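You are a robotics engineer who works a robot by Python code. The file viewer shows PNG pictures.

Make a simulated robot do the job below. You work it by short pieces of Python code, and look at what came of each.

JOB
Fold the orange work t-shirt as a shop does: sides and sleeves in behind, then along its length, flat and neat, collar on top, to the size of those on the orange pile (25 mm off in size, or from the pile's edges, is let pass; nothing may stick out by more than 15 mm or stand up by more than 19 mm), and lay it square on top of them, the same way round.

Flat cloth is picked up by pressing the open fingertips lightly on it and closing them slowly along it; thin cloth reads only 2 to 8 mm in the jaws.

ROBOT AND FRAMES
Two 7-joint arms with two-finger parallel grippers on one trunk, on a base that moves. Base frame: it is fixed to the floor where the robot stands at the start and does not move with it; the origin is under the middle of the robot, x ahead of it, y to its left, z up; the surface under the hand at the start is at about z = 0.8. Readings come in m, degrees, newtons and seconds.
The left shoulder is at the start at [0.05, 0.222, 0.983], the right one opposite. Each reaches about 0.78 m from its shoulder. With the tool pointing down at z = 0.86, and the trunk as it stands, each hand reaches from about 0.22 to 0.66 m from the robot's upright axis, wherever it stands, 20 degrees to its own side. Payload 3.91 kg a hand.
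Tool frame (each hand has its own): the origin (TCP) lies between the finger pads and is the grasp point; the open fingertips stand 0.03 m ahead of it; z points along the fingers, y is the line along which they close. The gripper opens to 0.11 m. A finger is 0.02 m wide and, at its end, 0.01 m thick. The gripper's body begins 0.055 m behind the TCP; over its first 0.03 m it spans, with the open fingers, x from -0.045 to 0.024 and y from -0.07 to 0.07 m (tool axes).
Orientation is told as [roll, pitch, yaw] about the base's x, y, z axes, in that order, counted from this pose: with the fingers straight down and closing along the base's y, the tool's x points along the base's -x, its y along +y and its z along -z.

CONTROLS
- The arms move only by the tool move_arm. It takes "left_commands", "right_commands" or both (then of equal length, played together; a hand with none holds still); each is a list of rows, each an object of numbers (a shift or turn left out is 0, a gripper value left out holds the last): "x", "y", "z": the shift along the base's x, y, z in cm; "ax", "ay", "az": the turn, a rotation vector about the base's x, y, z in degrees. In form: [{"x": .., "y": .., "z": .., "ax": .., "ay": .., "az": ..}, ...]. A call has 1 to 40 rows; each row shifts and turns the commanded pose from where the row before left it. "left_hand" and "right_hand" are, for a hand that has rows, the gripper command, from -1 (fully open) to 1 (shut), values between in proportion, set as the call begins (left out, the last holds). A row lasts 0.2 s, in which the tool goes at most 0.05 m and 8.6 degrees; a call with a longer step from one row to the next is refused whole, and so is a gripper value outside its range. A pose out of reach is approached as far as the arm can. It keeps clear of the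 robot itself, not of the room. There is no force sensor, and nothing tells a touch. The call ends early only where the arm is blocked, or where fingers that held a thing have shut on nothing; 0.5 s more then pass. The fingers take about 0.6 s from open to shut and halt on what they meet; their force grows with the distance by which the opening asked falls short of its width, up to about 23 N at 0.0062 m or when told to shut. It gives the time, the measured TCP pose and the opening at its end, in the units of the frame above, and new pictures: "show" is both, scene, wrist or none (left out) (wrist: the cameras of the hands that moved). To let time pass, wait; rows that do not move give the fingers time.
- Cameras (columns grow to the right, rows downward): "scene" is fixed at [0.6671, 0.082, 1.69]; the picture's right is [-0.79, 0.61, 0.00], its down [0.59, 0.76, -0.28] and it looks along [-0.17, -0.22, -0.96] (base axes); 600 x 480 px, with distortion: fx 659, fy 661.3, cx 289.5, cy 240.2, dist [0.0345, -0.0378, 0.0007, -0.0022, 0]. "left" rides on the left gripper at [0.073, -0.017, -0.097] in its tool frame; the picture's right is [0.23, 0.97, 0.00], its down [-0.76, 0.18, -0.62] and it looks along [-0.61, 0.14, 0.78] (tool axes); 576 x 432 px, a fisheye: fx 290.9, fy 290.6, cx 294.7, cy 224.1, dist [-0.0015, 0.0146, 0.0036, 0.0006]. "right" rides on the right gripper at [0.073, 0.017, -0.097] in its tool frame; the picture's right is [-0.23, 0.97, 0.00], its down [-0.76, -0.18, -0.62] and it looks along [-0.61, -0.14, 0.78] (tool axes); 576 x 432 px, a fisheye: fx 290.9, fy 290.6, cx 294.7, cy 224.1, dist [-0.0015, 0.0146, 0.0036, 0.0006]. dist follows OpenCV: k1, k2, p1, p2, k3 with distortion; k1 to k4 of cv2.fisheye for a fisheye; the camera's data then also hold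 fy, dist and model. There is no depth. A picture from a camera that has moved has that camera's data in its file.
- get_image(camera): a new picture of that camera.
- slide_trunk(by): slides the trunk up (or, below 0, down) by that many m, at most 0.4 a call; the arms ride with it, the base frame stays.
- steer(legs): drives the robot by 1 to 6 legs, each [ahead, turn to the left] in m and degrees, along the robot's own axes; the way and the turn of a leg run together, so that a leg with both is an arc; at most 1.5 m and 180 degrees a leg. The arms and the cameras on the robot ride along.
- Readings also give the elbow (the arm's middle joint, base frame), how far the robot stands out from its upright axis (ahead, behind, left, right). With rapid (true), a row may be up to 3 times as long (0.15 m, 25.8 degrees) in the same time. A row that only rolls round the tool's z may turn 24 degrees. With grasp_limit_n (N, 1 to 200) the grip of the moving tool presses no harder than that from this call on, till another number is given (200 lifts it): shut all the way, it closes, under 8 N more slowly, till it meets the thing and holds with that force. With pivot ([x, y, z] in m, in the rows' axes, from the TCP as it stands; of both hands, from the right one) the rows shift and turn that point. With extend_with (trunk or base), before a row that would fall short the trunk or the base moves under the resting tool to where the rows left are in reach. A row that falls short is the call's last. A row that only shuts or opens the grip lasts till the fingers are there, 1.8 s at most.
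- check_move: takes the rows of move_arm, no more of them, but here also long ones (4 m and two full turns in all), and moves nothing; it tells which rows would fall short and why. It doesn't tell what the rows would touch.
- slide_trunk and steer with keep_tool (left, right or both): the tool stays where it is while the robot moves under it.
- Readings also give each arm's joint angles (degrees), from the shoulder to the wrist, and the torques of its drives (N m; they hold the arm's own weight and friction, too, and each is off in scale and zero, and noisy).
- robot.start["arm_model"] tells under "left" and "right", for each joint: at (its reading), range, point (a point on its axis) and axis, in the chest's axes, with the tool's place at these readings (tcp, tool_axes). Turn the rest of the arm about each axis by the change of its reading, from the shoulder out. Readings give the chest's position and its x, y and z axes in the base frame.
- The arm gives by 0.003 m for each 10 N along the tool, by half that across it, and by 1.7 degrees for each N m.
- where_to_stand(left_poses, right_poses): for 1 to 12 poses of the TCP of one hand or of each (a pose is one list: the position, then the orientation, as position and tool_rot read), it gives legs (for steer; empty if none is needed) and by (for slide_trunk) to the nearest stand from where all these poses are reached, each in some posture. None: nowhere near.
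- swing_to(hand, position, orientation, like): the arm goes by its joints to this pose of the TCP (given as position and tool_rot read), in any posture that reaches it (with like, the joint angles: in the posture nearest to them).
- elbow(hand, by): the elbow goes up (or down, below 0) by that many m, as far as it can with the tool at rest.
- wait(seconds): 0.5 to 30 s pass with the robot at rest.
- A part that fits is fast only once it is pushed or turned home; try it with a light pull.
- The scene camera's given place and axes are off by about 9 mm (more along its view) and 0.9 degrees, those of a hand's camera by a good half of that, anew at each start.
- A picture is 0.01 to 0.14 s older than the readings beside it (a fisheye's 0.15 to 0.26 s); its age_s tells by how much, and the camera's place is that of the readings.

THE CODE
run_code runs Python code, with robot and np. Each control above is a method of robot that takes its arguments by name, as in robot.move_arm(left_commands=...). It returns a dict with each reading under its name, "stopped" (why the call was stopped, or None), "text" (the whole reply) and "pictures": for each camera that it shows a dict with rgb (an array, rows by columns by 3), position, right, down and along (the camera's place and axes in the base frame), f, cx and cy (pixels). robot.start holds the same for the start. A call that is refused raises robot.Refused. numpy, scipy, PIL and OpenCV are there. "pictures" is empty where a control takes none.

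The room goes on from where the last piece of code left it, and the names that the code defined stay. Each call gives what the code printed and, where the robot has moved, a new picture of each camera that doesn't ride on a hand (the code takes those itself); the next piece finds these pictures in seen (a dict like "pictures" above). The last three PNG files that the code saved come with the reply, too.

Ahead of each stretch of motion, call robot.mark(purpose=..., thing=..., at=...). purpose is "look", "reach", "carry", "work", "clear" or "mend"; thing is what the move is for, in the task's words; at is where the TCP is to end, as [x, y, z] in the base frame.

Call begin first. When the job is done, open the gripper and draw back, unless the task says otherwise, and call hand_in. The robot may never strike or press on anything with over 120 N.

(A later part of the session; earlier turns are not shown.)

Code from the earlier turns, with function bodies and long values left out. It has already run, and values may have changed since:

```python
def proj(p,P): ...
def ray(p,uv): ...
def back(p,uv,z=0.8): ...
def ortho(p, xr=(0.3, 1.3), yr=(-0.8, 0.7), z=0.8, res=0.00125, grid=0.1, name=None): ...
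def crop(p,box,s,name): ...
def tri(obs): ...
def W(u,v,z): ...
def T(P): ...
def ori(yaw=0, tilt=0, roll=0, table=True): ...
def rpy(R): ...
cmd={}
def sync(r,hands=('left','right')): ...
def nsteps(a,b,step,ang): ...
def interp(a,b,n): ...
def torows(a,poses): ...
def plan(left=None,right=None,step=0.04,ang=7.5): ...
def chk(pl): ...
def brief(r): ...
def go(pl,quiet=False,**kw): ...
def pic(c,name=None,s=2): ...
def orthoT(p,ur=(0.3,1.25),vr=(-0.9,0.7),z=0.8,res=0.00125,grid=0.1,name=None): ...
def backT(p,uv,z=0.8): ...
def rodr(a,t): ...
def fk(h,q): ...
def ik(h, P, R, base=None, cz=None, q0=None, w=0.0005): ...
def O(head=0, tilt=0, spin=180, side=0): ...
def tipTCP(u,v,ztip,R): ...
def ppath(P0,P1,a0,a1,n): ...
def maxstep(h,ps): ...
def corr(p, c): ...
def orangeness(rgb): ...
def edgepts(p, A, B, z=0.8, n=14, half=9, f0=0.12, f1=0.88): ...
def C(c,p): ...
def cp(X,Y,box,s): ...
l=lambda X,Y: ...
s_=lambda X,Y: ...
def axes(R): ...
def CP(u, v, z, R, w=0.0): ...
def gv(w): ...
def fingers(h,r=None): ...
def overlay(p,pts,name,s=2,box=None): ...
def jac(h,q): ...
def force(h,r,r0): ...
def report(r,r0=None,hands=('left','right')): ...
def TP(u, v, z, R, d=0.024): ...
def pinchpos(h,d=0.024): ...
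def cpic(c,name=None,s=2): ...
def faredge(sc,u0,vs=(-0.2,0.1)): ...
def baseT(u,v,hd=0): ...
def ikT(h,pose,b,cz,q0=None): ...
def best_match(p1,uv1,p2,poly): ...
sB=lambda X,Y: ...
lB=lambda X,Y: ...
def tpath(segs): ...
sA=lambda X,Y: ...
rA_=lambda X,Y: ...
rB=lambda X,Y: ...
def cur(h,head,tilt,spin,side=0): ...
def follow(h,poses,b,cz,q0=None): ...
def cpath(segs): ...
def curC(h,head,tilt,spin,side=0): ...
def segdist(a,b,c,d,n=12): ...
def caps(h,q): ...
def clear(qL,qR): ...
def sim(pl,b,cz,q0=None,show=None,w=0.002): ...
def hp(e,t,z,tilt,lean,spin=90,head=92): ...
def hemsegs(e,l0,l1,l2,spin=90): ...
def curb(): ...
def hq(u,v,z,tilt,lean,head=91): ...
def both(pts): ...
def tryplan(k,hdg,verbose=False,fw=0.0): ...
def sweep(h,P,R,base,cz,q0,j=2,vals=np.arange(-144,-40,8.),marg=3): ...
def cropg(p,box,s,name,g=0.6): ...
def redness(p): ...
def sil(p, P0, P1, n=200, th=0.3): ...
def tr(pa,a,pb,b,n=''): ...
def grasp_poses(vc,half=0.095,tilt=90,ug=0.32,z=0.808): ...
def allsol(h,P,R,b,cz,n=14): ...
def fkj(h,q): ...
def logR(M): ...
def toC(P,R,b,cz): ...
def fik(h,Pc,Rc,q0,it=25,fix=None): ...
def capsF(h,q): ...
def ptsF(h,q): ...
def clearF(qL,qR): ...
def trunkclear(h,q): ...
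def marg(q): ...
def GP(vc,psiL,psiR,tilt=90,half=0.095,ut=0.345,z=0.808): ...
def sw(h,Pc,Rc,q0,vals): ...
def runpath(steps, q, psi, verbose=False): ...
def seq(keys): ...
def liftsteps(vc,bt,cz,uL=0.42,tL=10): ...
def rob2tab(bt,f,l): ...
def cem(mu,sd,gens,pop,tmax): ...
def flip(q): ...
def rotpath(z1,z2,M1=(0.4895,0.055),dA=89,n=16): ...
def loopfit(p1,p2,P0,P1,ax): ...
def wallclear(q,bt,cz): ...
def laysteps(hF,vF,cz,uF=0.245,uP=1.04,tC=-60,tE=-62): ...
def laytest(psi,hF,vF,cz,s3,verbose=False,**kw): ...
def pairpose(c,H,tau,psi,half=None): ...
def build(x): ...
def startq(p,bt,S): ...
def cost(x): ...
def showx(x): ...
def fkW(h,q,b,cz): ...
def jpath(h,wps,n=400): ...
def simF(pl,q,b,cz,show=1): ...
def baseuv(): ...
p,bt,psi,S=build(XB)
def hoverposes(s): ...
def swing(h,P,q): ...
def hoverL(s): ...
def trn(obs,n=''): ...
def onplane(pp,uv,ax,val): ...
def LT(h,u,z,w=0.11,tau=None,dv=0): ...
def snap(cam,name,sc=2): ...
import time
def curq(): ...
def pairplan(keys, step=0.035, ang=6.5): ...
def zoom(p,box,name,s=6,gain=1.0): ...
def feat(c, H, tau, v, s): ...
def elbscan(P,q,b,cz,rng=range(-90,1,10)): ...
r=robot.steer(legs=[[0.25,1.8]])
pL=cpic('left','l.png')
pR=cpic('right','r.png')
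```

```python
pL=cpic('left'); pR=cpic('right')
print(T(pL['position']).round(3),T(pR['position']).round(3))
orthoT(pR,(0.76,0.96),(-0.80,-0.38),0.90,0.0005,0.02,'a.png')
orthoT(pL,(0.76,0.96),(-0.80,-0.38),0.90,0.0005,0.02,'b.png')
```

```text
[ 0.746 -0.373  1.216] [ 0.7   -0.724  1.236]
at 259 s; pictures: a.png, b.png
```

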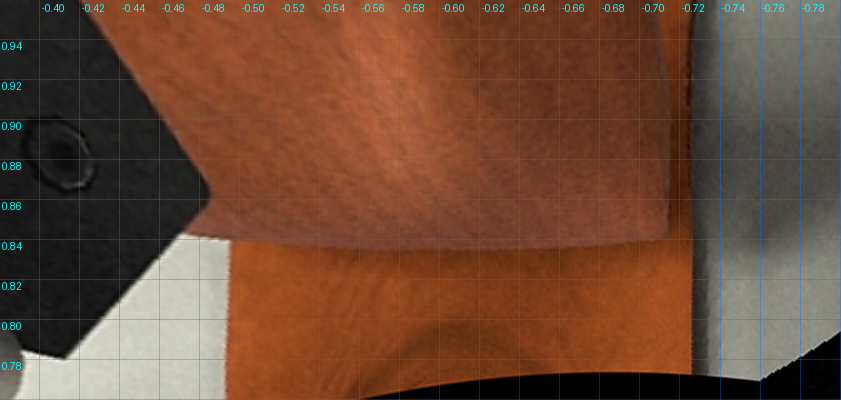

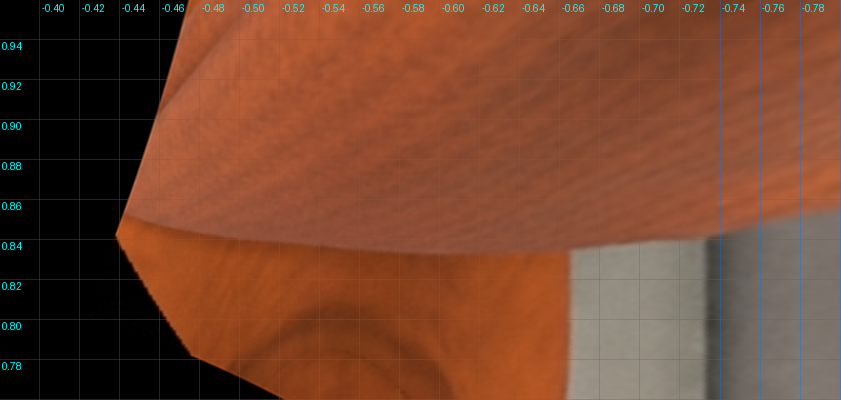

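```python
from scipy.optimize import minimize
def elast(hgt,tau,c=0.035,L=0.298,N=40,th0=None):
    # heavy strip clamped at the fingertips (height hgt over the support), no horizontal force; returns horizontal extent
    ds=L/N; a0=np.radians(90-abs(tau))  # angle below horizontal
    def E(th):
        z=hgt-np.cumsum(np.sin(th))*ds
        d=np.diff(np.r_[a0,th]); wgt=np.r_[2,np.ones(N-1)]
        pen=np.minimum(z,0)
        e=0.5*c**3*(wgt*d*d).sum()/ds+(z.sum()-0.5*z[-1])*ds+0.5*3000*(pen**2).sum()*ds
        gz=ds*np.r_[np.ones(N-1),0.5]+3000*pen*ds
        g=-np.cos(th)*ds*np.cumsum(gz[::-1])[::-1]
        gd=c**3*wgt*d/ds; g=g+gd-np.r_[gd[1:],0]
        return e*1e3,g*1e3
    if th0 is None: th0=np.linspace(a0,1.5,N)
    r=minimize(E,th0,jac=True,method='L-BFGS-B',options=dict(maxiter=5000,ftol=1e-14,gtol=1e-9))
    th=r.x; return np.cos(th).sum()*ds,hgt-np.sin(th).sum()*ds,th
for c in (0.028,0.04):
    for tau in (-62,-85):
        x,z,th=elast(0.5,tau,c); print('c',c,'tau',tau,'free: ahead of pinch',round(x+0.012*np.sin(np.radians(-tau)),3),'below',round(0.5-z+0.012*np.cos(np.radians(tau)),3))
    th=None
    for hg,tau in ((0.01,-62),(0.03,-62),(0.06,-62),(0.09,-62),(0.12,-62),(0.15,-64),(0.18,-68),(0.21,-73),(0.24,-79),(0.255,-82),(0.27,-85)):
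        x,z,th=elast(hg,tau,c,th0=th if th is not None else np.zeros(40)); print('  h',hg,'pinch z',round(0.84+hg+0.012*np.cos(np.radians(tau)),3),'u',round(1.07-x-0.012*np.sin(np.radians(-tau)),3),'tip angle',round(np.degrees(th[-1])))
```

```text
c 0.028 tau -62 free: ahead of pinch 0.019 below 0.302
c 0.028 tau -85 free: ahead of pinch 0.023 below 0.295
  h 0.01 pinch z 0.856 u 0.763 tip angle 0
  h 0.03 pinch z 0.876 u 0.77 tip angle 0
  h 0.06 pinch z 0.906 u 0.789 tip angle 0
  h 0.09 pinch z 0.936 u 0.817 tip angle 0
  h 0.12 pinch z 0.966 u 0.847 tip angle 0
  h 0.15 pinch z 0.995 u 0.878 tip angle 0
  h 0.18 pinch z 1.024 u 0.909 tip angle 0
  h 0.21 pinch z 1.054 u 0.939 tip angle 0
  h 0.24 pinch z 1.082 u 0.969 tip angle -2
  h 0.255 pinch z 1.097 u 0.984 tip angle 1
  h 0.27 pinch z 1.111 u 0.997 tip angle 17
c 0.04 tau -62 free: ahead of pinch 0.026 below 0.3
c 0.04 tau -85 free: ahead of pinch 0.032 below 0.292
  h 0.01 pinch z 0.856 u 0.763 tip angle 0
  h 0.03 pinch z 0.876 u 0.769 tip angle 0
  h 0.06 pinch z 0.906 u 0.783 tip angle 0
  h 0.09 pinch z 0.936 u 0.805 tip angle 0
  h 0.12 pinch z 0.966 u 0.832 tip angle 0
  h 0.15 pinch z 0.995 u 0.861 tip angle 0
  h 0.18 pinch z 1.024 u 0.892 tip angle 0
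  h 0.21 pinch z 1.054 u 0.923 tip angle -1
  h 0.24 pinch z 1.082 u 0.952 tip angle 3
  h 0.255 pinch z 1.097 u 0.965 tip angle 16
  h 0.27 pinch z 1.111 u 0.982 tip angle 36
at 259 s; pictures: none, as the robot has not moved
```

```python
b,cz=curb(); bt=baseuv()
pa,pb=pinchpos('left',0.018),pinchpos('right',0.018)
Kn=(tuple((pa+pb)/2),-179.6,-62)
P0=pairpose(*Kn,psi)
for h in P0: print(h,(T(P0[h][0]-cmd[h][0])*1000).round(1),np.degrees((P0[h][1]*cmd[h][1].inv()).magnitude()).round(2))
HH=-181.3
vc=lambda u:-0.587-(u-0.757)*0.0227
KA=[Kn,((0.95,vc(0.95)+0.004,1.175),-180.8,-76),((1.038,vc(1.07),1.15),HH,-85)]
arc=[(1.036,1.122,-85),(1.0,1.104,-83),(0.962,1.085,-79),(0.923,1.051,-73),(0.89,1.022,-68),(0.859,0.993,-64),(0.83,0.964,-62)]
KB=[KA[-1]]+[((u,vc(u+0.02),z),HH,t) for u,z,t in arc]
plA=pairplan(KA,0.025,5); plB=pairplan(KB,0.025,5)
print(len(plA['left']),len(plB['left']))
plAB={h:plA[h]+plB[h] for h in plA}
chk(plAB)
def simW(pl,q):
    q={h:np.array(q[h],float) for h in q}
    for i in range(len(pl['left'])):
        e={}
        for h in pl: q[h],e[h]=fik(h,*toC(*pl[h][i],b,cz),q[h],25)
        print(i,'L',q['left'].astype(int).tolist(),'R',q['right'].astype(int).tolist(),{h:round(e[h]*1000) for h in e},np.round(wallclear(q,bt,cz),3))
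    return q
qB=simW(plAB,curq())
```

```text
right [-0.2 -0.5  0.6] 0.46
left [ 0.2  0.4 -0.6] 0.29
10 15
25 rows: every row is in reach
0 L [100, 24, -85, 95, 42, -63, -13] R [59, 8, -20, 96, -2, -91, -71] {'left': 0, 'right': 0} [0.084 0.187]
1 L [99, 23, -86, 90, 39, -59, -14] R [59, 8, -20, 92, -3, -85, -70] {'left': 0, 'right': 0} [0.086 0.188]
2 L [98, 22, -87, 86, 36, -55, -15] R [60, 7, -21, 87, -4, -79, -69] {'left': 0, 'right': 0} [0.088 0.19 ]
3 L [97, 20, -87, 81, 34, -50, -16] R [61, 7, -21, 82, -6, -73, -67] {'left': 0, 'right': 0} [0.091 0.193]
4 L [95, 18, -88, 75, 31, -46, -17] R [62, 6, -21, 76, -8, -67, -65] {'left': 0, 'right': 0} [0.095 0.198]
5 L [94, 16, -88, 68, 28, -41, -17] R [63, 5, -22, 70, -10, -60, -63] {'left': 0, 'right': 0} [0.1   0.205]
6 L [93, 13, -88, 61, 25, -35, -17] R [65, 4, -22, 62, -12, -53, -60] {'left': 0, 'right': 0} [0.098 0.213]
7 L [91, 9, -88, 52, 22, -29, -17] R [67, 2, -22, 53, -16, -45, -56] {'left': 0, 'right': 0} [0.097 0.225]
8 L [90, 4, -88, 40, 19, -22, -17] R [71, 0, -22, 41, -21, -37, -49] {'left': 0, 'right': 0} [0.095 0.244]
9 L [89, -4, -90, 20, 21, -10, -19] R [79, -2, -23, 22, -34, -25, -35] {'left': 0, 'right': 0} [0.094 0.282]
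10 L [87, -4, -87, 21, 13, -10, -15] R [77, -2, -23, 23, -35, -25, -33] {'left': 0, 'right': 0} [0.094 0.273]
11 L [85, -4, -83, 21, 6, -10, -11] R [75, -2, -24, 23, -37, -25, -30] {'left': 0, 'right': 0} [0.094 0.265]
12 L [83, 3, -82, 38, 4, -19, -10] R [67, 0, -22, 39, -30, -31, -42] {'left': 0, 'right': 0} [0.095 0.224]
13 L [81, 7, -82, 48, 3, -25, -9] R [62, 2, -22, 50, -26, -36, -46] {'left': 0, 'right': 0} [0.095 0.197]
14 L [81, 11, -83, 56, 5, -30, -10] R [57, 3, -22, 59, -22, -42, -51] {'left': 0, 'right': 0} [0.096 0.177]
15 L [80, 13, -83, 64, 7, -35, -10] R [53, 5, -22, 66, -19, -46, -54] {'left': 0, 'right': 0} [0.096 0.16 ]
16 L [79, 15, -83, 68, 8, -38, -10] R [51, 6, -22, 70, -18, -50, -55] {'left': 0, 'right': 0} [0.096 0.15 ]
17 L [78, 16, -84, 71, 9, -40, -10] R [49, 7, -22, 74, -16, -53, -57] {'left': 0, 'right': 0} [0.096 0.14 ]
18 L [78, 17, -84, 75, 11, -42, -10] R [46, 7, -22, 78, -15, -55, -58] {'left': 0, 'right': 0} [0.093 0.131]
19 L [77, 19, -84, 79, 12, -45, -9] R [44, 8, -22, 82, -14, -59, -59] {'left': 0, 'right': 0} [0.089 0.121]
20 L [76, 20, -85, 82, 13, -48, -9] R [41, 9, -22, 86, -13, -62, -60] {'left': 0, 'right': 0} [0.085 0.111]
21 L [74, 21, -85, 85, 13, -50, -8] R [38, 10, -22, 89, -12, -64, -61] {'left': 0, 'right': 0} [0.082 0.102]
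22 L [73, 22, -85, 88, 14, -52, -7] R [35, 11, -22, 92, -12, -67, -61] {'left': 0, 'right': 0} [0.08  0.093]
23 L [71, 22, -86, 91, 12, -53, -5] R [32, 12, -22, 95, -12, -67, -61] {'left': 0, 'right': 0} [0.077 0.084]
24 L [70, 23, -86, 93, 11, -55, -4] R [29, 12, -22, 98, -12, -68, -60] {'left': 0, 'right': 0} [0.074 0.076]
at 259 s; pictures: scene
```

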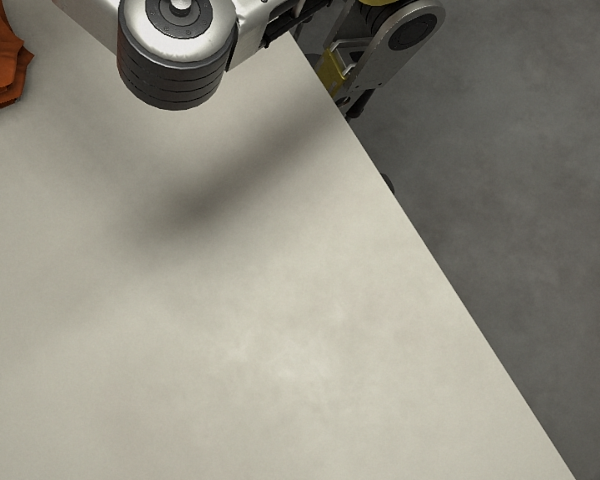

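```python
KA=[Kn,((0.84,-0.579,1.188),-179.8,-64),((0.95,vc(0.95)+0.004,1.175),-180.8,-76),((1.02,vc(1.06),1.155),HH,-83),((1.033,vc(1.07),1.148),HH,-84.5),((1.038,vc(1.07),1.143),HH,-85)]
plA=pairplan(KA,0.022,5); chk(plA)
robot.mark(purpose='carry',thing='folded orange work t-shirt onto the orange pile',at=list(map(float,plA['right'][-1][0])))
r=go(plA); report(r); print(np.round(wallclear(curq(),bt,curb()[1]),3),r['stands out'])
time.sleep(0.8)
pL=cpic('left','l.png'); pR=cpic('right','r.png')
```

```text
13 rows: every row is in reach
t 262.4 stopped None base [0.1636, -0.4509, -14.8] chest z 1.1734
  left uvz [ 1.0235 -0.4836  1.1448] rot [85.2, -1.9, -119.9] w 0.006 q [89.0, -8.7, -92.5, 12.6, 31.5, -6.8, -27.2] tq [13.49, -0.84, 1.88, -0.8, -0.2, 0.75, -0.23]
  right uvz [ 1.0181 -0.6926  1.1446] rot [-85.0, 1.4, 65.3] w 0.0062 q [80.3, -2.9, -25.0, 19.0, -35.1, -24.4, -32.5] tq [18.22, 0.24, 1.23, 6.66, -0.57, 0.49, 0.06]
left err mm [-0.1  0.   0.3] w 0.006 F    right err mm [-0.3  0.4  0.1] w 0.0062 F    
[0.092 0.286] [0.85, 0.29, 0.29, 0.29]
at 263 s; pictures: scene, l.png, r.png
```

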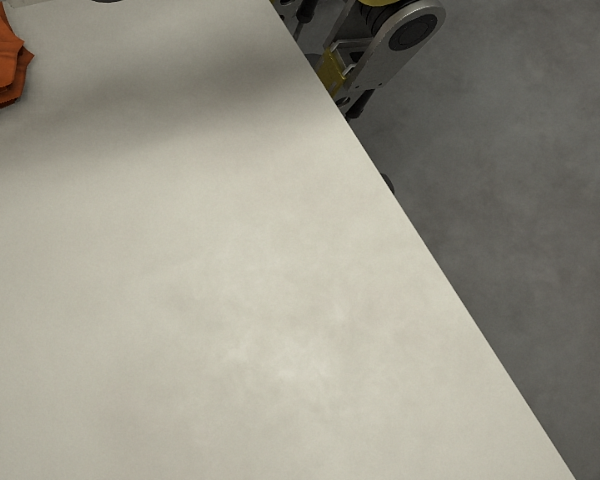

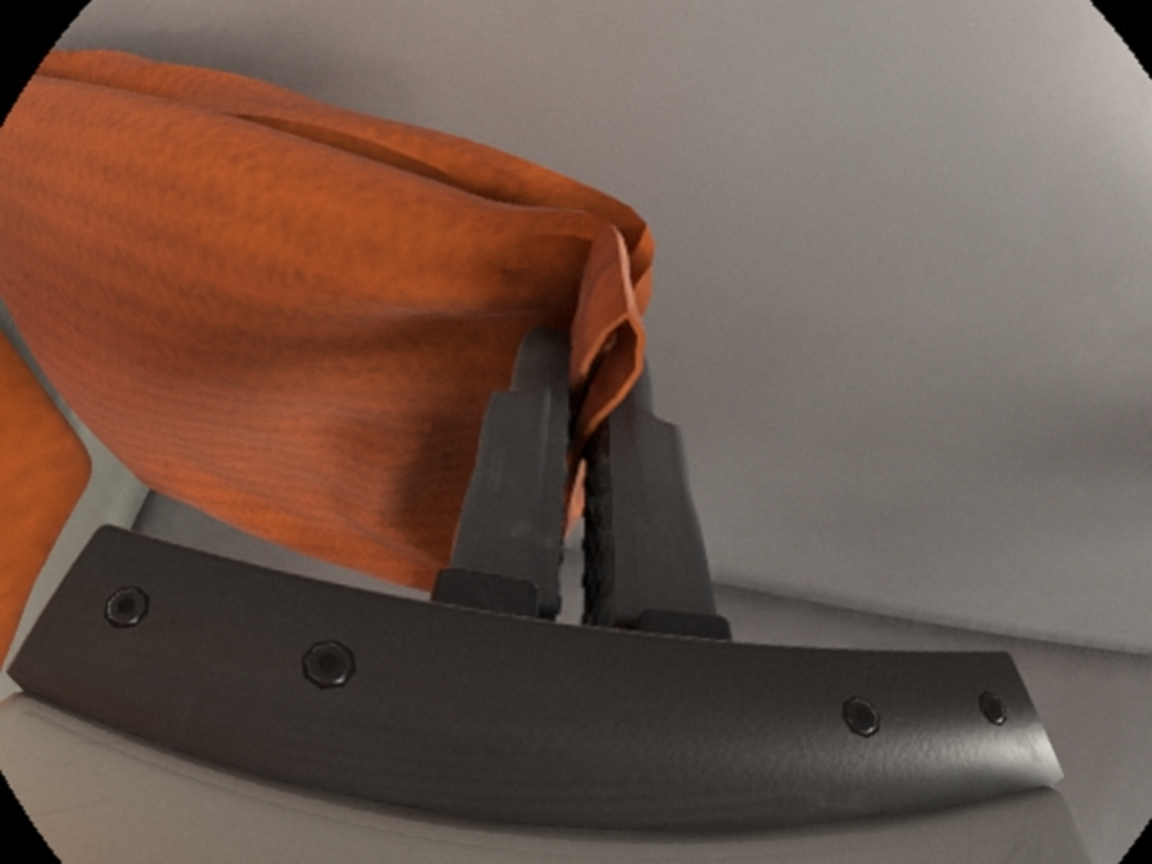

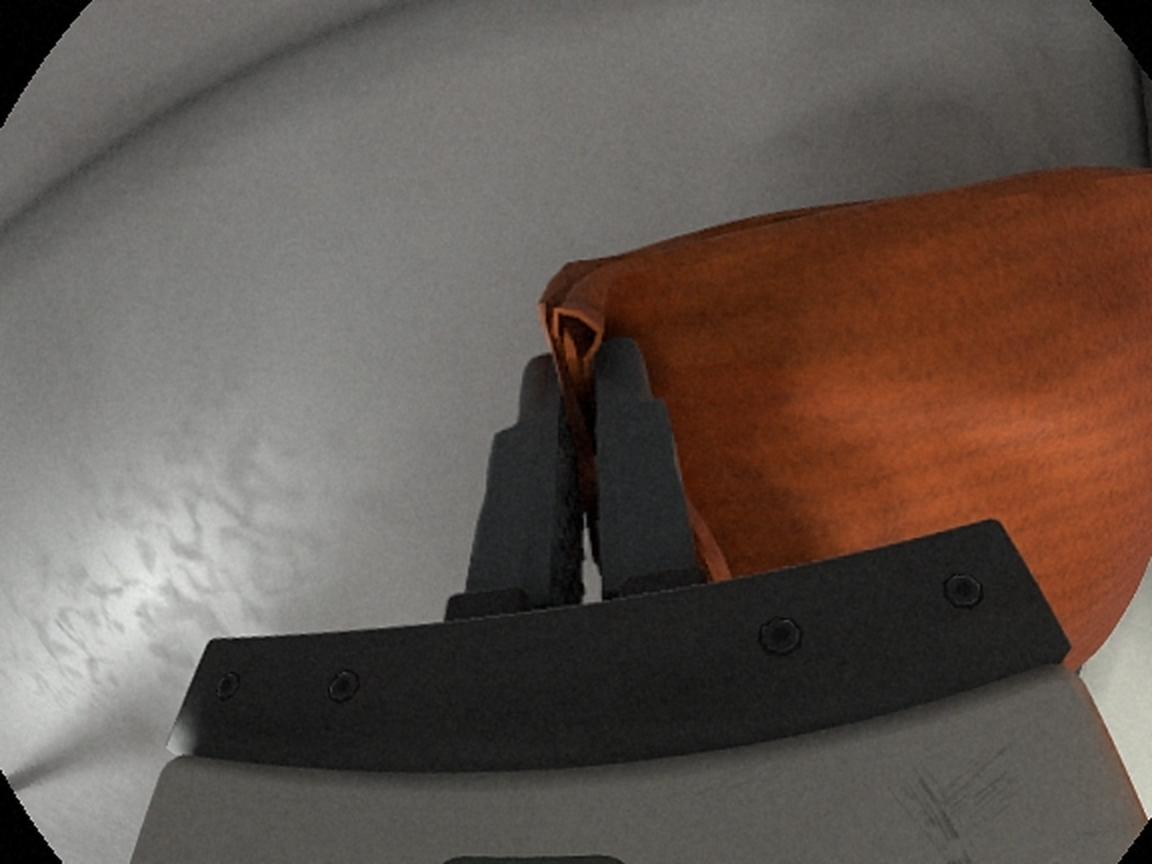

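```python
pL=cpic('left'); print(T(pL['position']).round(3))
zoom(pL,(0,240,300,700),'l.png',6,1.2)
for uv in ((5,312),(50,380),(100,440),(140,478)):
    print('packet',uv,[onplane(pL,uv,2,z).round(3).tolist() for z in (0.845,0.86,0.875)])
for uv in ((5,335),(50,400),(88,455)): print('pile',onplane(pL,uv,2,0.828))
```

```text
[ 0.964 -0.388  1.138]
packet (5, 312) [[1.075, -0.582, 0.845], [1.069, -0.572, 0.86], [1.064, -0.562, 0.875]]
packet (50, 380) [[1.072, -0.638, 0.845], [1.066, -0.626, 0.86], [1.061, -0.613, 0.875]]
packet (100, 440) [[1.071, -0.708, 0.845], [1.066, -0.692, 0.86], [1.06, -0.675, 0.875]]
packet (140, 478) [[1.075, -0.772, 0.845], [1.069, -0.752, 0.86], [1.064, -0.732, 0.875]]
pile [ 1.073  -0.6029  0.828 ]
pile [ 1.069  -0.6627  0.828 ]
pile [ 1.0627 -0.7231  0.828 ]
at 263 s; pictures: l.png
```

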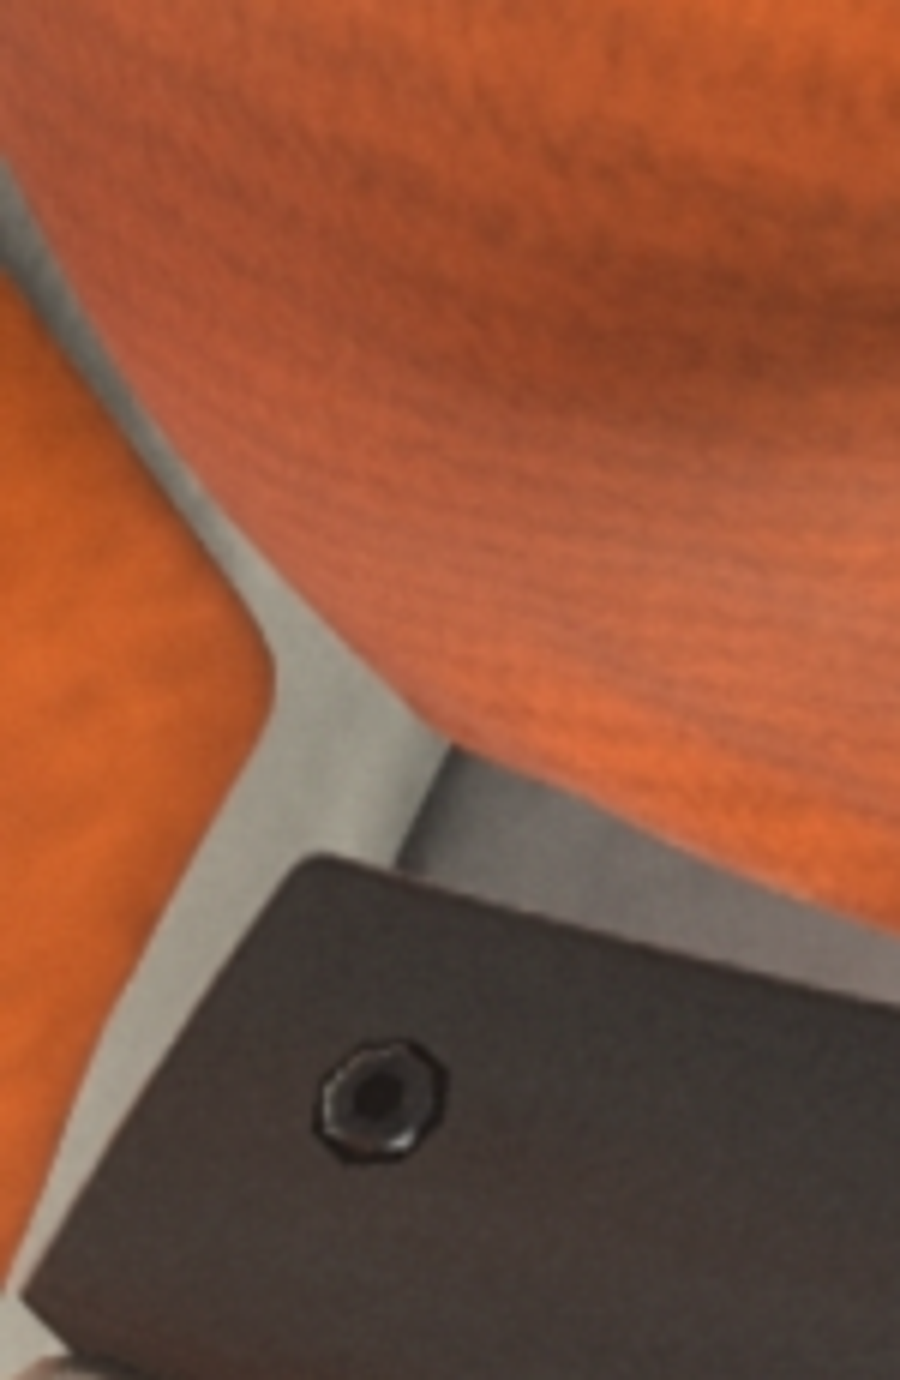

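```python
arc1=[(1.031,1.116,-85),(1.0,1.098,-82),(0.962,1.078,-77),(0.923,1.047,-71),(0.89,1.02,-66)]
KB=[KA[-1]]+[((u,vc(u+0.03),z),HH,t) for u,z,t in arc1]
plB=pairplan(KB,0.017,5); chk(plB)
robot.mark(purpose='carry',thing='folded orange work t-shirt onto the orange pile',at=list(map(float,pairpose((0.757,-0.587,0.853),HH,-62,psi)['right'][0])))
r=go(plB); report(r); print(np.round(wallclear(curq(),bt,curb()[1]),3),r['stands out'])
time.sleep(0.4)
pL=cpic('left','l.png'); pR=cpic('right','r.png')
```

```text
14 rows: every row is in reach
t 266.8 stopped None base [0.1636, -0.4509, -14.8] chest z 1.1751
  left uvz [ 0.8772 -0.4802  1.0271] rot [67.5, -7.9, -118.2] w 0.006 q [77.4, 19.6, -86.0, 81.2, 17.0, -47.8, -10.1] tq [11.21, -0.93, 7.54, 0.91, -0.54, 0.51, -0.12]
  right uvz [ 0.8712 -0.6895  1.0281] rot [-66.7, 6.1, 66.4] w 0.0062 q [42.9, 10.7, -23.8, 85.2, -10.9, -64.5, -61.0] tq [14.01, -0.24, 3.2, 5.27, -0.61, 0.68, -0.04]
left err mm [ 0.1 -0.   0.2] w 0.006 F    right err mm [-0.7  0.2  1. ] w 0.0062 F    
[0.08  0.117] [0.7, 0.29, 0.37, 0.33]
at 267 s; pictures: scene, l.png, r.png
```

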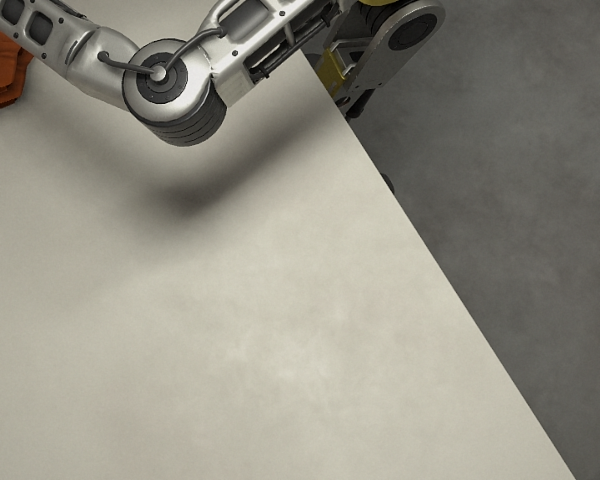

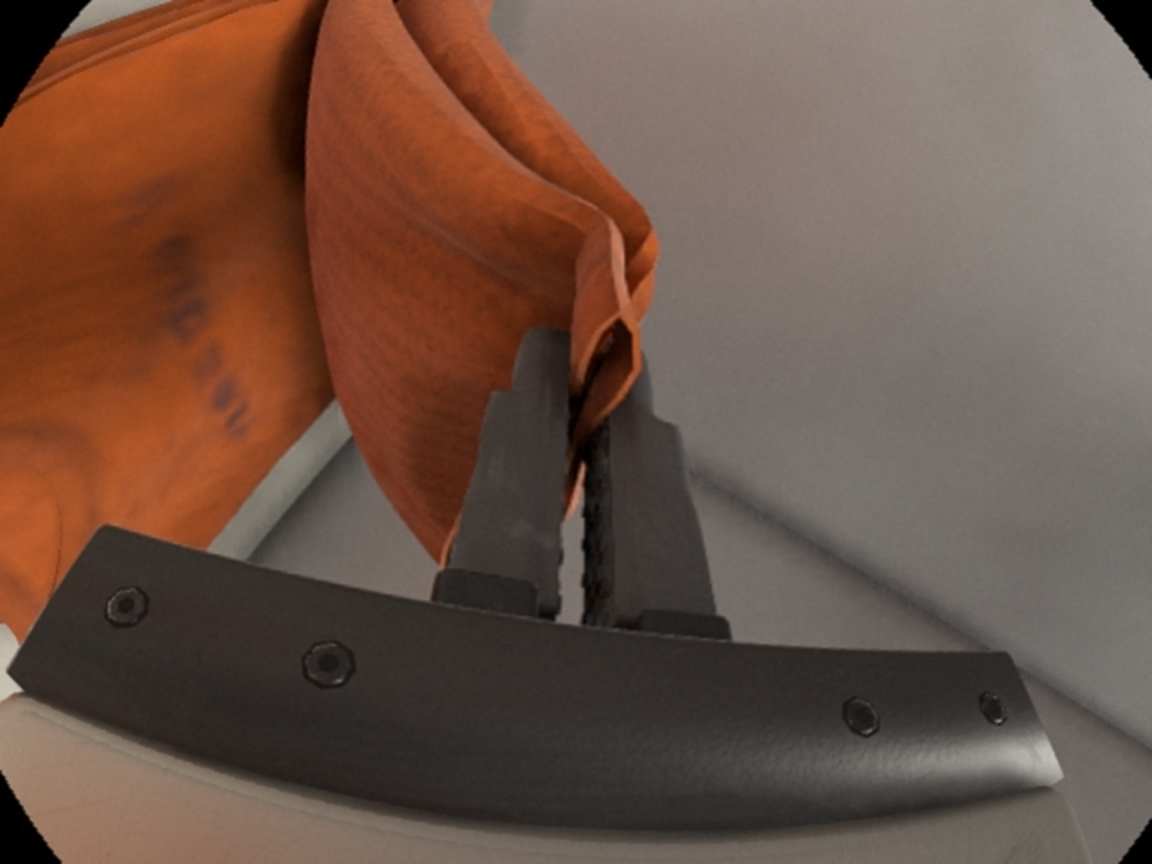

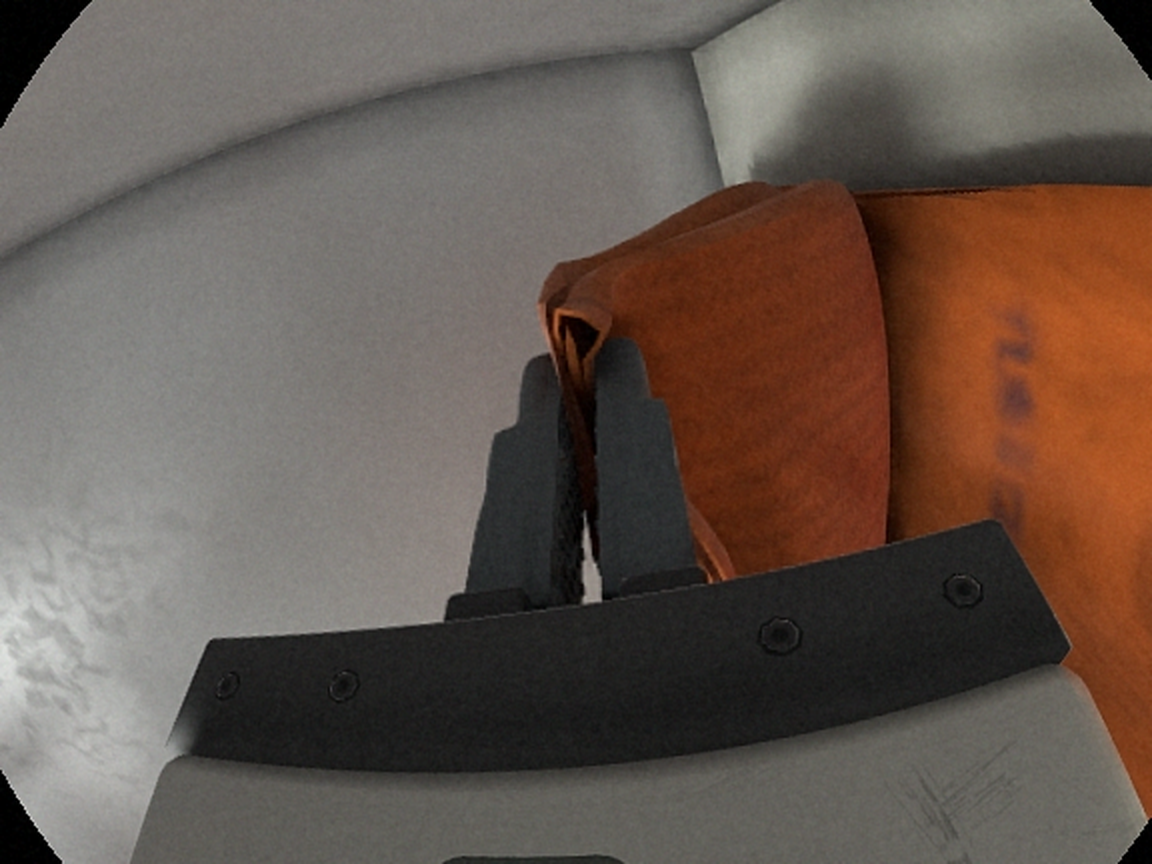

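```python
print(T(pL['position']).round(3),T(pR['position']).round(3))
zoom(pL,(240,0,620,260),'l.png',6,1.3); zoom(pR,(640,120,1000,300),'r.png',6,1.5)
for z in (0.84,0.85,0.86): print(z,'L far',onplane(pL,(492,10),2,z),'R',onplane(pR,(745,182),2,z),onplane(pR,(830,182),2,z),'bend',onplane(pR,(888,400),2,z),onplane(pL,(306,150),2,z))
print('pile R edge',onplane(pR,(900,195),2,0.83),onplane(pR,(1100,187),2,0.83),'L edge',onplane(pL,(100,65),2,0.83),onplane(pL,(250,5),2,0.83))
```

```text
[ 0.819 -0.385  1.041] [ 0.761 -0.735  1.059]
0.84 L far [ 1.1164 -0.4977  0.84  ] R [ 1.062  -0.7403  0.84  ] [ 0.9876 -0.7328  0.84  ] bend [ 0.9642 -0.6178  0.84  ] [ 0.9728 -0.5305  0.84  ]
0.85 L far [ 1.1016 -0.4921  0.85  ] R [ 1.0483 -0.74    0.85  ] [ 0.9773 -0.7329  0.85  ] bend [ 0.9549 -0.6232  0.85  ] [ 0.9651 -0.5232  0.85  ]
0.86 L far [ 1.0867 -0.4865  0.86  ] R [ 1.0345 -0.7398  0.86  ] [ 0.9669 -0.733   0.86  ] bend [ 0.9456 -0.6286  0.86  ] [ 0.9574 -0.516   0.86  ]
pile R edge [ 0.9505 -0.7229  0.83  ] [ 0.8491 -0.7243  0.83  ] L edge [ 0.8951 -0.4539  0.83  ] [ 0.9599 -0.4565  0.83  ]
at 267 s; pictures: l.png, r.png
```

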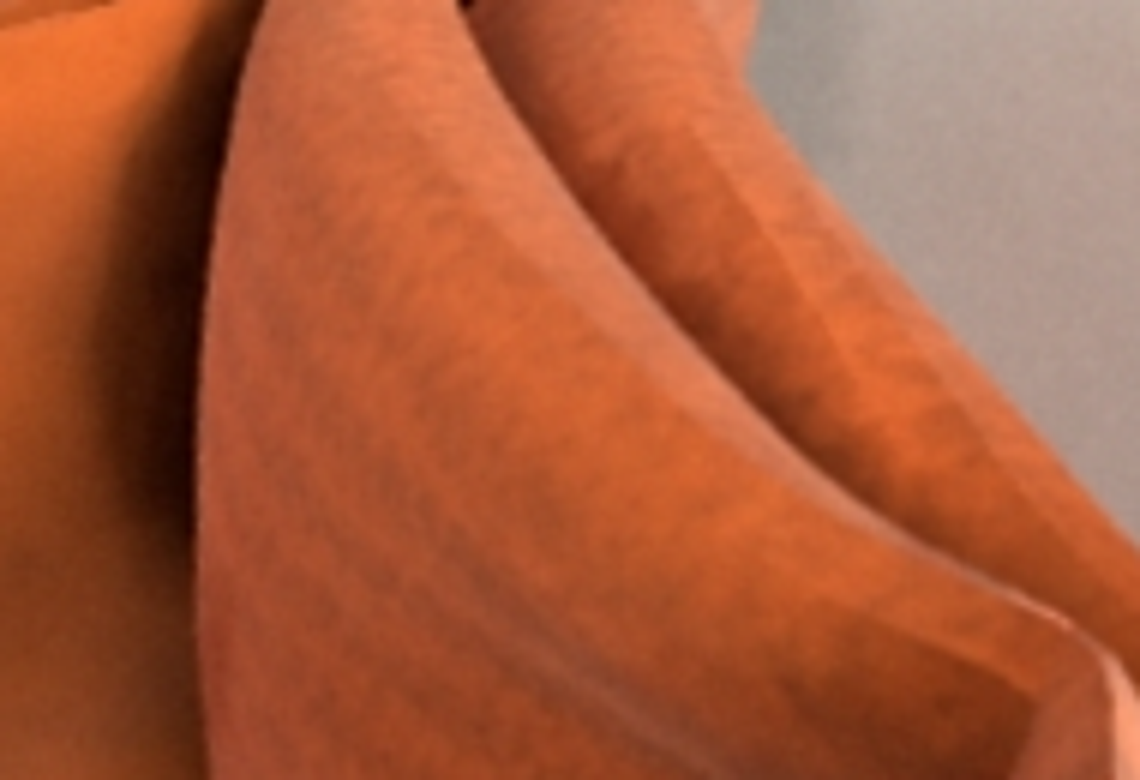

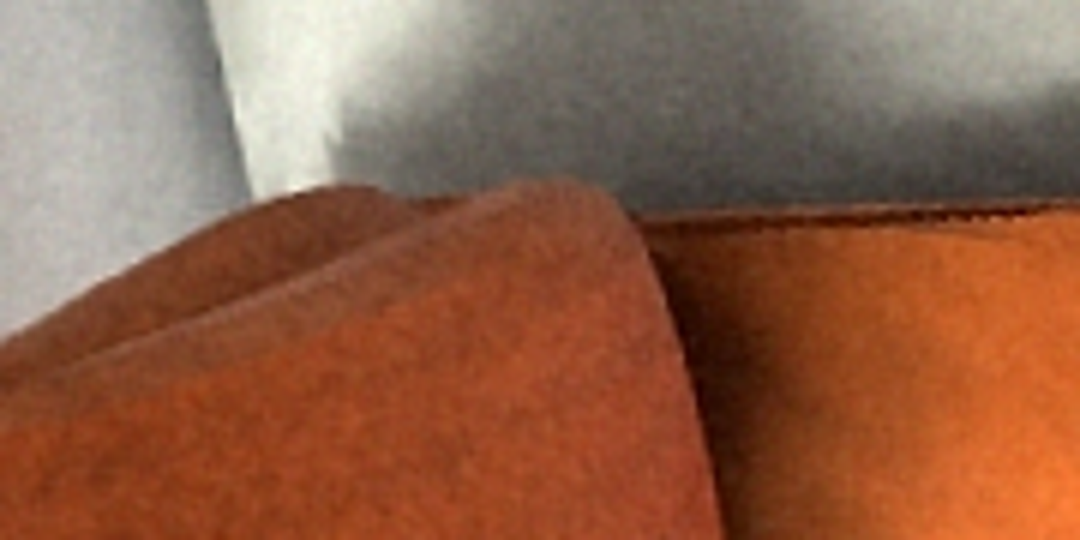

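```python
b,cz=curb()
arc2=[(0.859,0.992,-63),(0.83,0.964,-62),(0.804,0.936,-62),(0.781,0.906,-62),(0.766,0.876,-62),(0.757,0.853,-62),(0.71,0.88,-62)]
KC2=[KB[-1]]+[((u,vc(u)+0.003,z),HH,t) for u,z,t in arc2]
plC=pairplan(KC2,0.025,5); chk(plC); qq=simW(plC,curq())
```

```text
14 rows: every row is in reach
0 L [75, 21, -86, 85, 16, -50, -8] R [39, 11, -24, 89, -11, -66, -60] {'left': 0, 'right': 0} [0.079 0.106]
1 L [74, 22, -86, 89, 15, -52, -7] R [36, 11, -24, 92, -11, -68, -60] {'left': 0, 'right': 0} [0.077 0.096]
2 L [72, 23, -87, 91, 13, -53, -5] R [33, 12, -24, 95, -11, -68, -60] {'left': 0, 'right': 0} [0.074 0.087]
3 L [70, 24, -87, 94, 11, -55, -3] R [30, 13, -24, 98, -12, -69, -59] {'left': 0, 'right': 0} [0.071 0.078]
4 L [68, 24, -88, 96, 8, -56, -1] R [26, 14, -24, 100, -13, -68, -58] {'left': 0, 'right': 0} [0.068 0.07 ]
5 L [66, 24, -88, 97, 5, -57, 0] R [23, 15, -24, 102, -14, -67, -57] {'left': 0, 'right': 0} [0.066 0.063]
6 L [64, 24, -89, 98, 1, -58, 1] R [20, 15, -25, 103, -16, -65, -55] {'left': 0, 'right': 0} [0.064 0.057]
7 L [62, 24, -90, 99, -1, -58, 3] R [17, 16, -25, 104, -17, -64, -54] {'left': 0, 'right': 0} [0.063 0.051]
8 L [60, 24, -91, 99, -3, -58, 4] R [15, 16, -25, 104, -19, -62, -52] {'left': 0, 'right': 0} [0.063 0.049]
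9 L [58, 24, -91, 98, -6, -58, 6] R [12, 17, -25, 104, -21, -60, -51] {'left': 0, 'right': 0} [0.063 0.048]
10 L [55, 23, -93, 97, -10, -58, 8] R [10, 17, -25, 102, -23, -57, -48] {'left': 0, 'right': 0} [0.064 0.049]
11 L [55, 24, -93, 101, -10, -61, 7] R [7, 18, -25, 107, -23, -59, -49] {'left': 0, 'right': 0} [0.06  0.054]
12 L [55, 25, -93, 105, -10, -64, 7] R [5, 19, -25, 112, -23, -61, -49] {'left': 0, 'right': 0} [0.056 0.059]
13 L [54, 25, -93, 109, -10, -68, 6] R [3, 20, -24, 116, -23, -63, -50] {'left': 0, 'right': 0} [0.052 0.066]
at 267 s; pictures: scene
```

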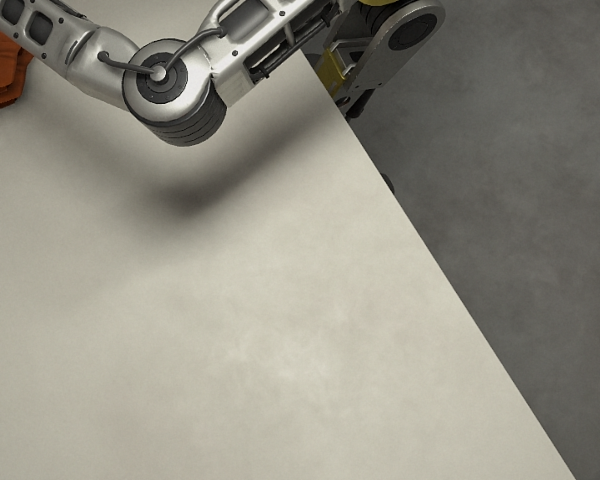

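```python
plC=pairplan(KC2[:5],0.018,5)
r=go(plC); report(r); print(np.round(wallclear(curq(),bt,curb()[1]),3),r['stands out'])
time.sleep(0.4)
ps=cpic('scene','s.png'); pL=cpic('left','l.png'); pR=cpic('right','r.png')
```

```text
t 270.1 stopped None base [0.1636, -0.4509, -14.8] chest z 1.1758
  left uvz [ 0.7689 -0.474   0.9143] rot [63.7, -9.2, -117.7] w 0.006 q [62.1, 24.4, -90.4, 98.6, -1.2, -58.5, 3.0] tq [9.11, -0.92, 6.8, 3.16, -0.53, 0.26, -0.17]
  right uvz [ 0.7625 -0.6828  0.9152] rot [-62.8, 7.1, 66.6] w 0.0062 q [18.1, 16.8, -25.4, 104.3, -17.9, -64.5, -53.8] tq [9.71, 1.15, 3.01, 5.64, -0.61, 0.55, -0.08]
left err mm [0.4 0.  0.4] w 0.006 F    right err mm [-0.9  0.8  1. ] w 0.0062 F    
[0.061 0.053] [0.6, 0.29, 0.38, 0.36]
at 270 s; pictures: scene, s.png, l.png, r.png
```

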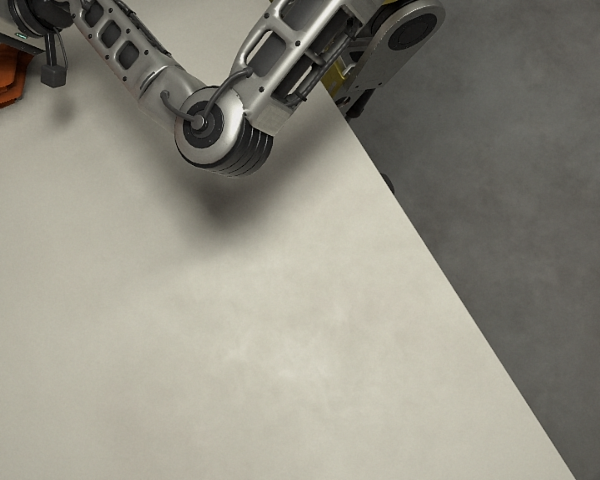

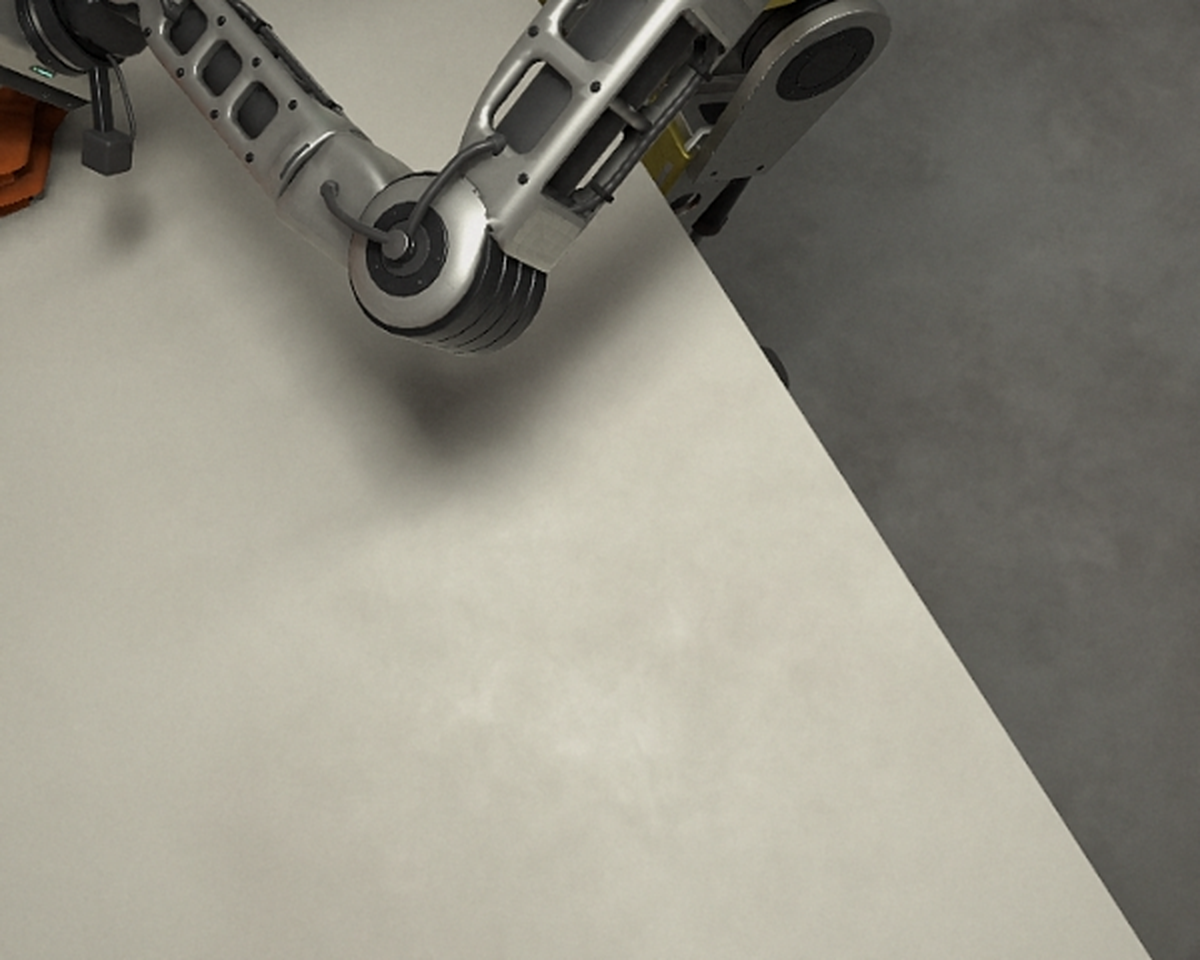

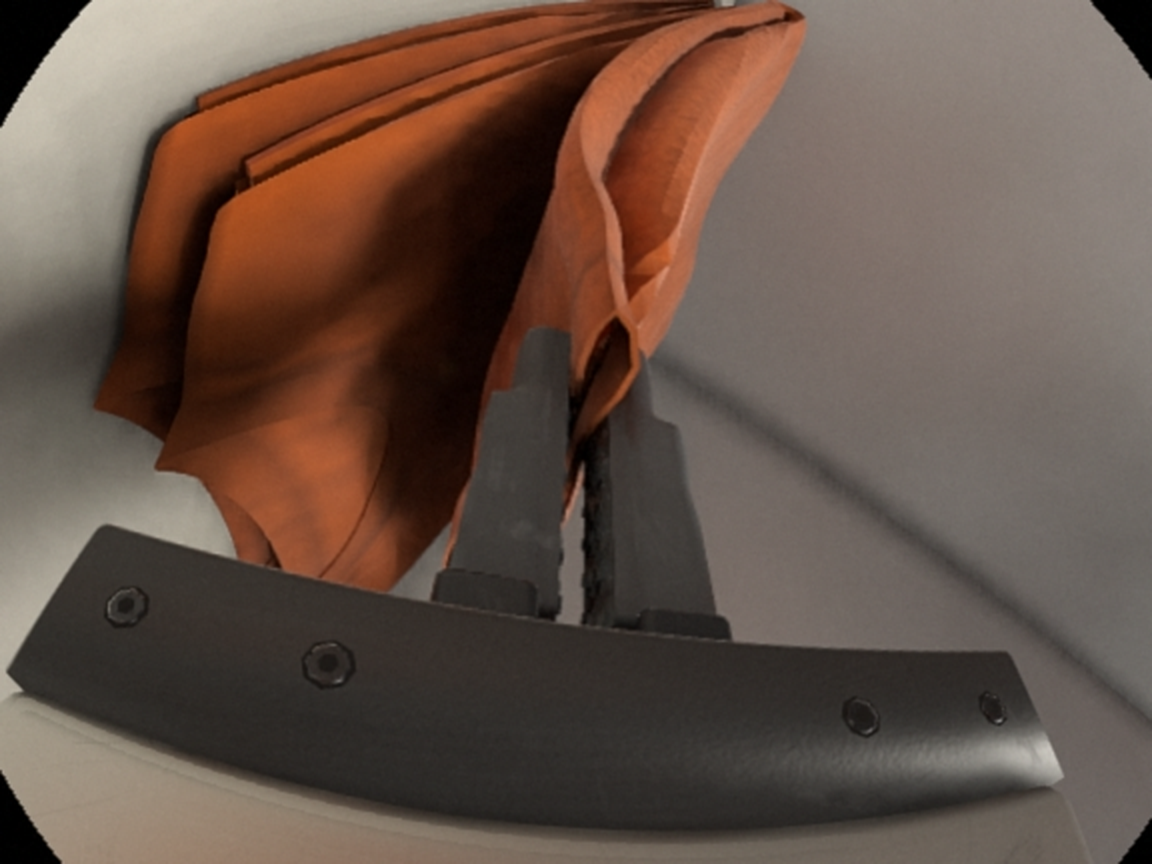

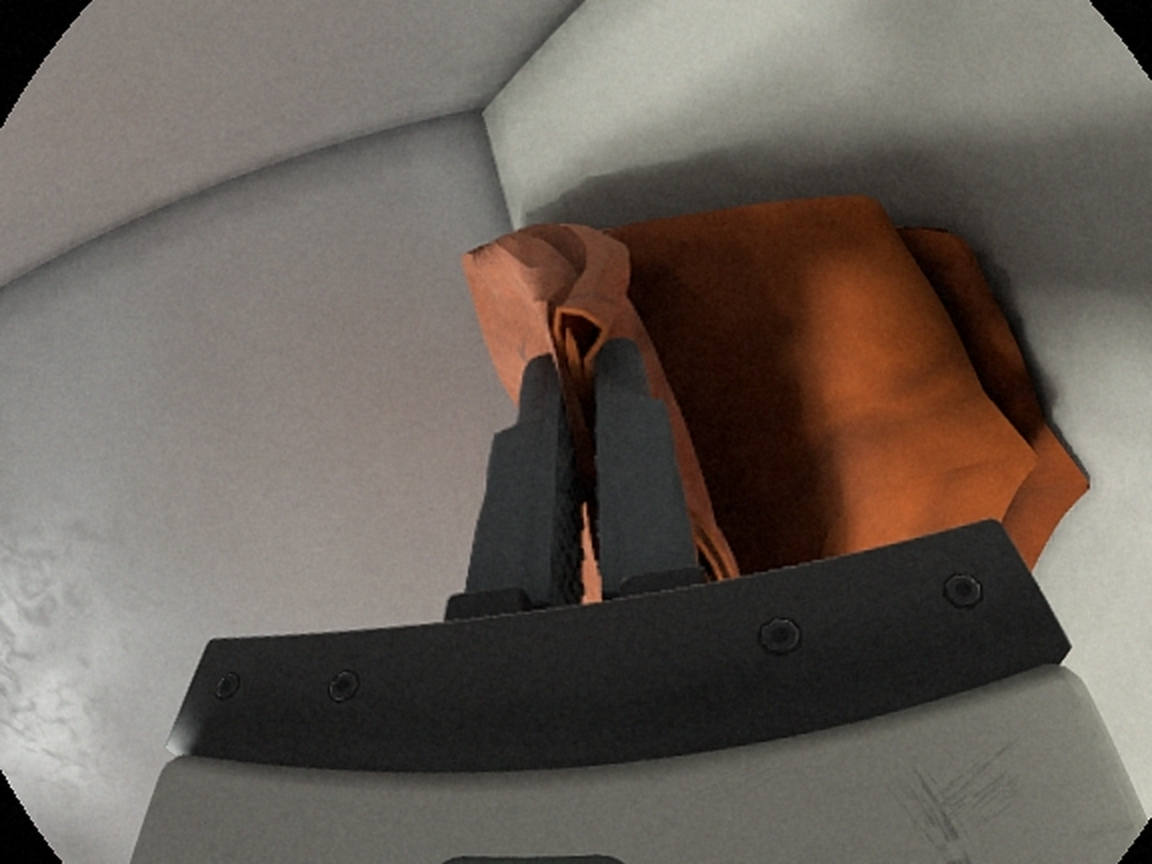

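```python
print(T(pL['position']).round(3),T(pR['position']).round(3))
zoom(pL,(560,0,880,160),'l.png',8,1.2); zoom(pR,(420,170,700,420),'r.png',8,1.2)
for z in (0.82,0.828,0.835): print(z,'tips',onplane(pL,(157,467),2,z),onplane(pR,(1035,458),2,z),'corners',onplane(pL,(220,208),2,z),onplane(pR,(878,200),2,z))
for z in (0.803,0.81): print(z,'low tips',onplane(pL,(96,405),2,z),onplane(pR,(1088,485),2,z),onplane(pL,(160,140),2,z),onplane(pR,(960,237),2,z))
trn([(pL,(157,467)),(ps,(47,83))],'top tip L (scene hidden?)') if False else None
for v in (-0.455,-0.465,-0.475): print(v,'L far',onplane(pL,(803,17),1,v),onplane(pL,(737,5),1,v),onplane(pL,(712,5),1,v))
for u in (1.06,1.07,1.08,1.09): print(u,'L far',onplane(pL,(803,17),0,u),'R far',onplane(pR,(463,258),0,u),onplane(pR,(520,230),0,u))
```

```text
[ 0.711 -0.379  0.932] [ 0.654 -0.728  0.954]
0.82 tips [ 0.713  -0.5143  0.82  ] [ 0.7113 -0.6565  0.82  ] corners [ 0.7588 -0.4575  0.82  ] [ 0.7576 -0.7211  0.82  ]
0.828 tips [ 0.7129 -0.5046  0.828 ] [ 0.7079 -0.6607  0.828 ] corners [ 0.7554 -0.4518  0.828 ] [ 0.7514 -0.7215  0.828 ]
0.835 tips [ 0.7128 -0.4961  0.835 ] [ 0.7049 -0.6645  0.835 ] corners [ 0.7524 -0.4469  0.835 ] [ 0.746  -0.7219  0.835 ]
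0.803 low tips [ 0.7109 -0.4969  0.803 ] [ 0.7007 -0.6444  0.803 ] [ 0.7559 -0.4427  0.803 ] [ 0.7426 -0.7085  0.803 ]
0.81 low tips [ 0.7109 -0.4905  0.81  ] [ 0.6986 -0.6482  0.81  ] [ 0.7534 -0.4392  0.81  ] [ 0.7385 -0.7094  0.81  ]
-0.455 L far [ 1.1136 -0.455   0.8577] [ 1.0597 -0.455   0.8299] [ 1.0335 -0.455   0.8245]
-0.465 L far [ 1.1665 -0.465   0.848 ] [ 1.1056 -0.465   0.8165] [ 1.0759 -0.465   0.8104]
-0.475 L far [ 1.2195 -0.475   0.8383] [ 1.1515 -0.475   0.8032] [ 1.1183 -0.475   0.7963]
1.06 L far [ 1.06   -0.4449  0.8676] R far [ 1.06   -0.7286  0.8673] [ 1.06   -0.7369  0.8217]
1.07 L far [ 1.07   -0.4468  0.8657] R far [ 1.07   -0.7286  0.8652] [ 1.07   -0.7372  0.8184]
1.08 L far [ 1.08   -0.4487  0.8639] R far [ 1.08   -0.7286  0.863 ] [ 1.08   -0.7374  0.8152]
1.09 L far [ 1.09   -0.4505  0.8621] R far [ 1.09   -0.7286  0.8609] [ 1.09   -0.7376  0.8119]
at 270 s; pictures: l.png, r.png
```

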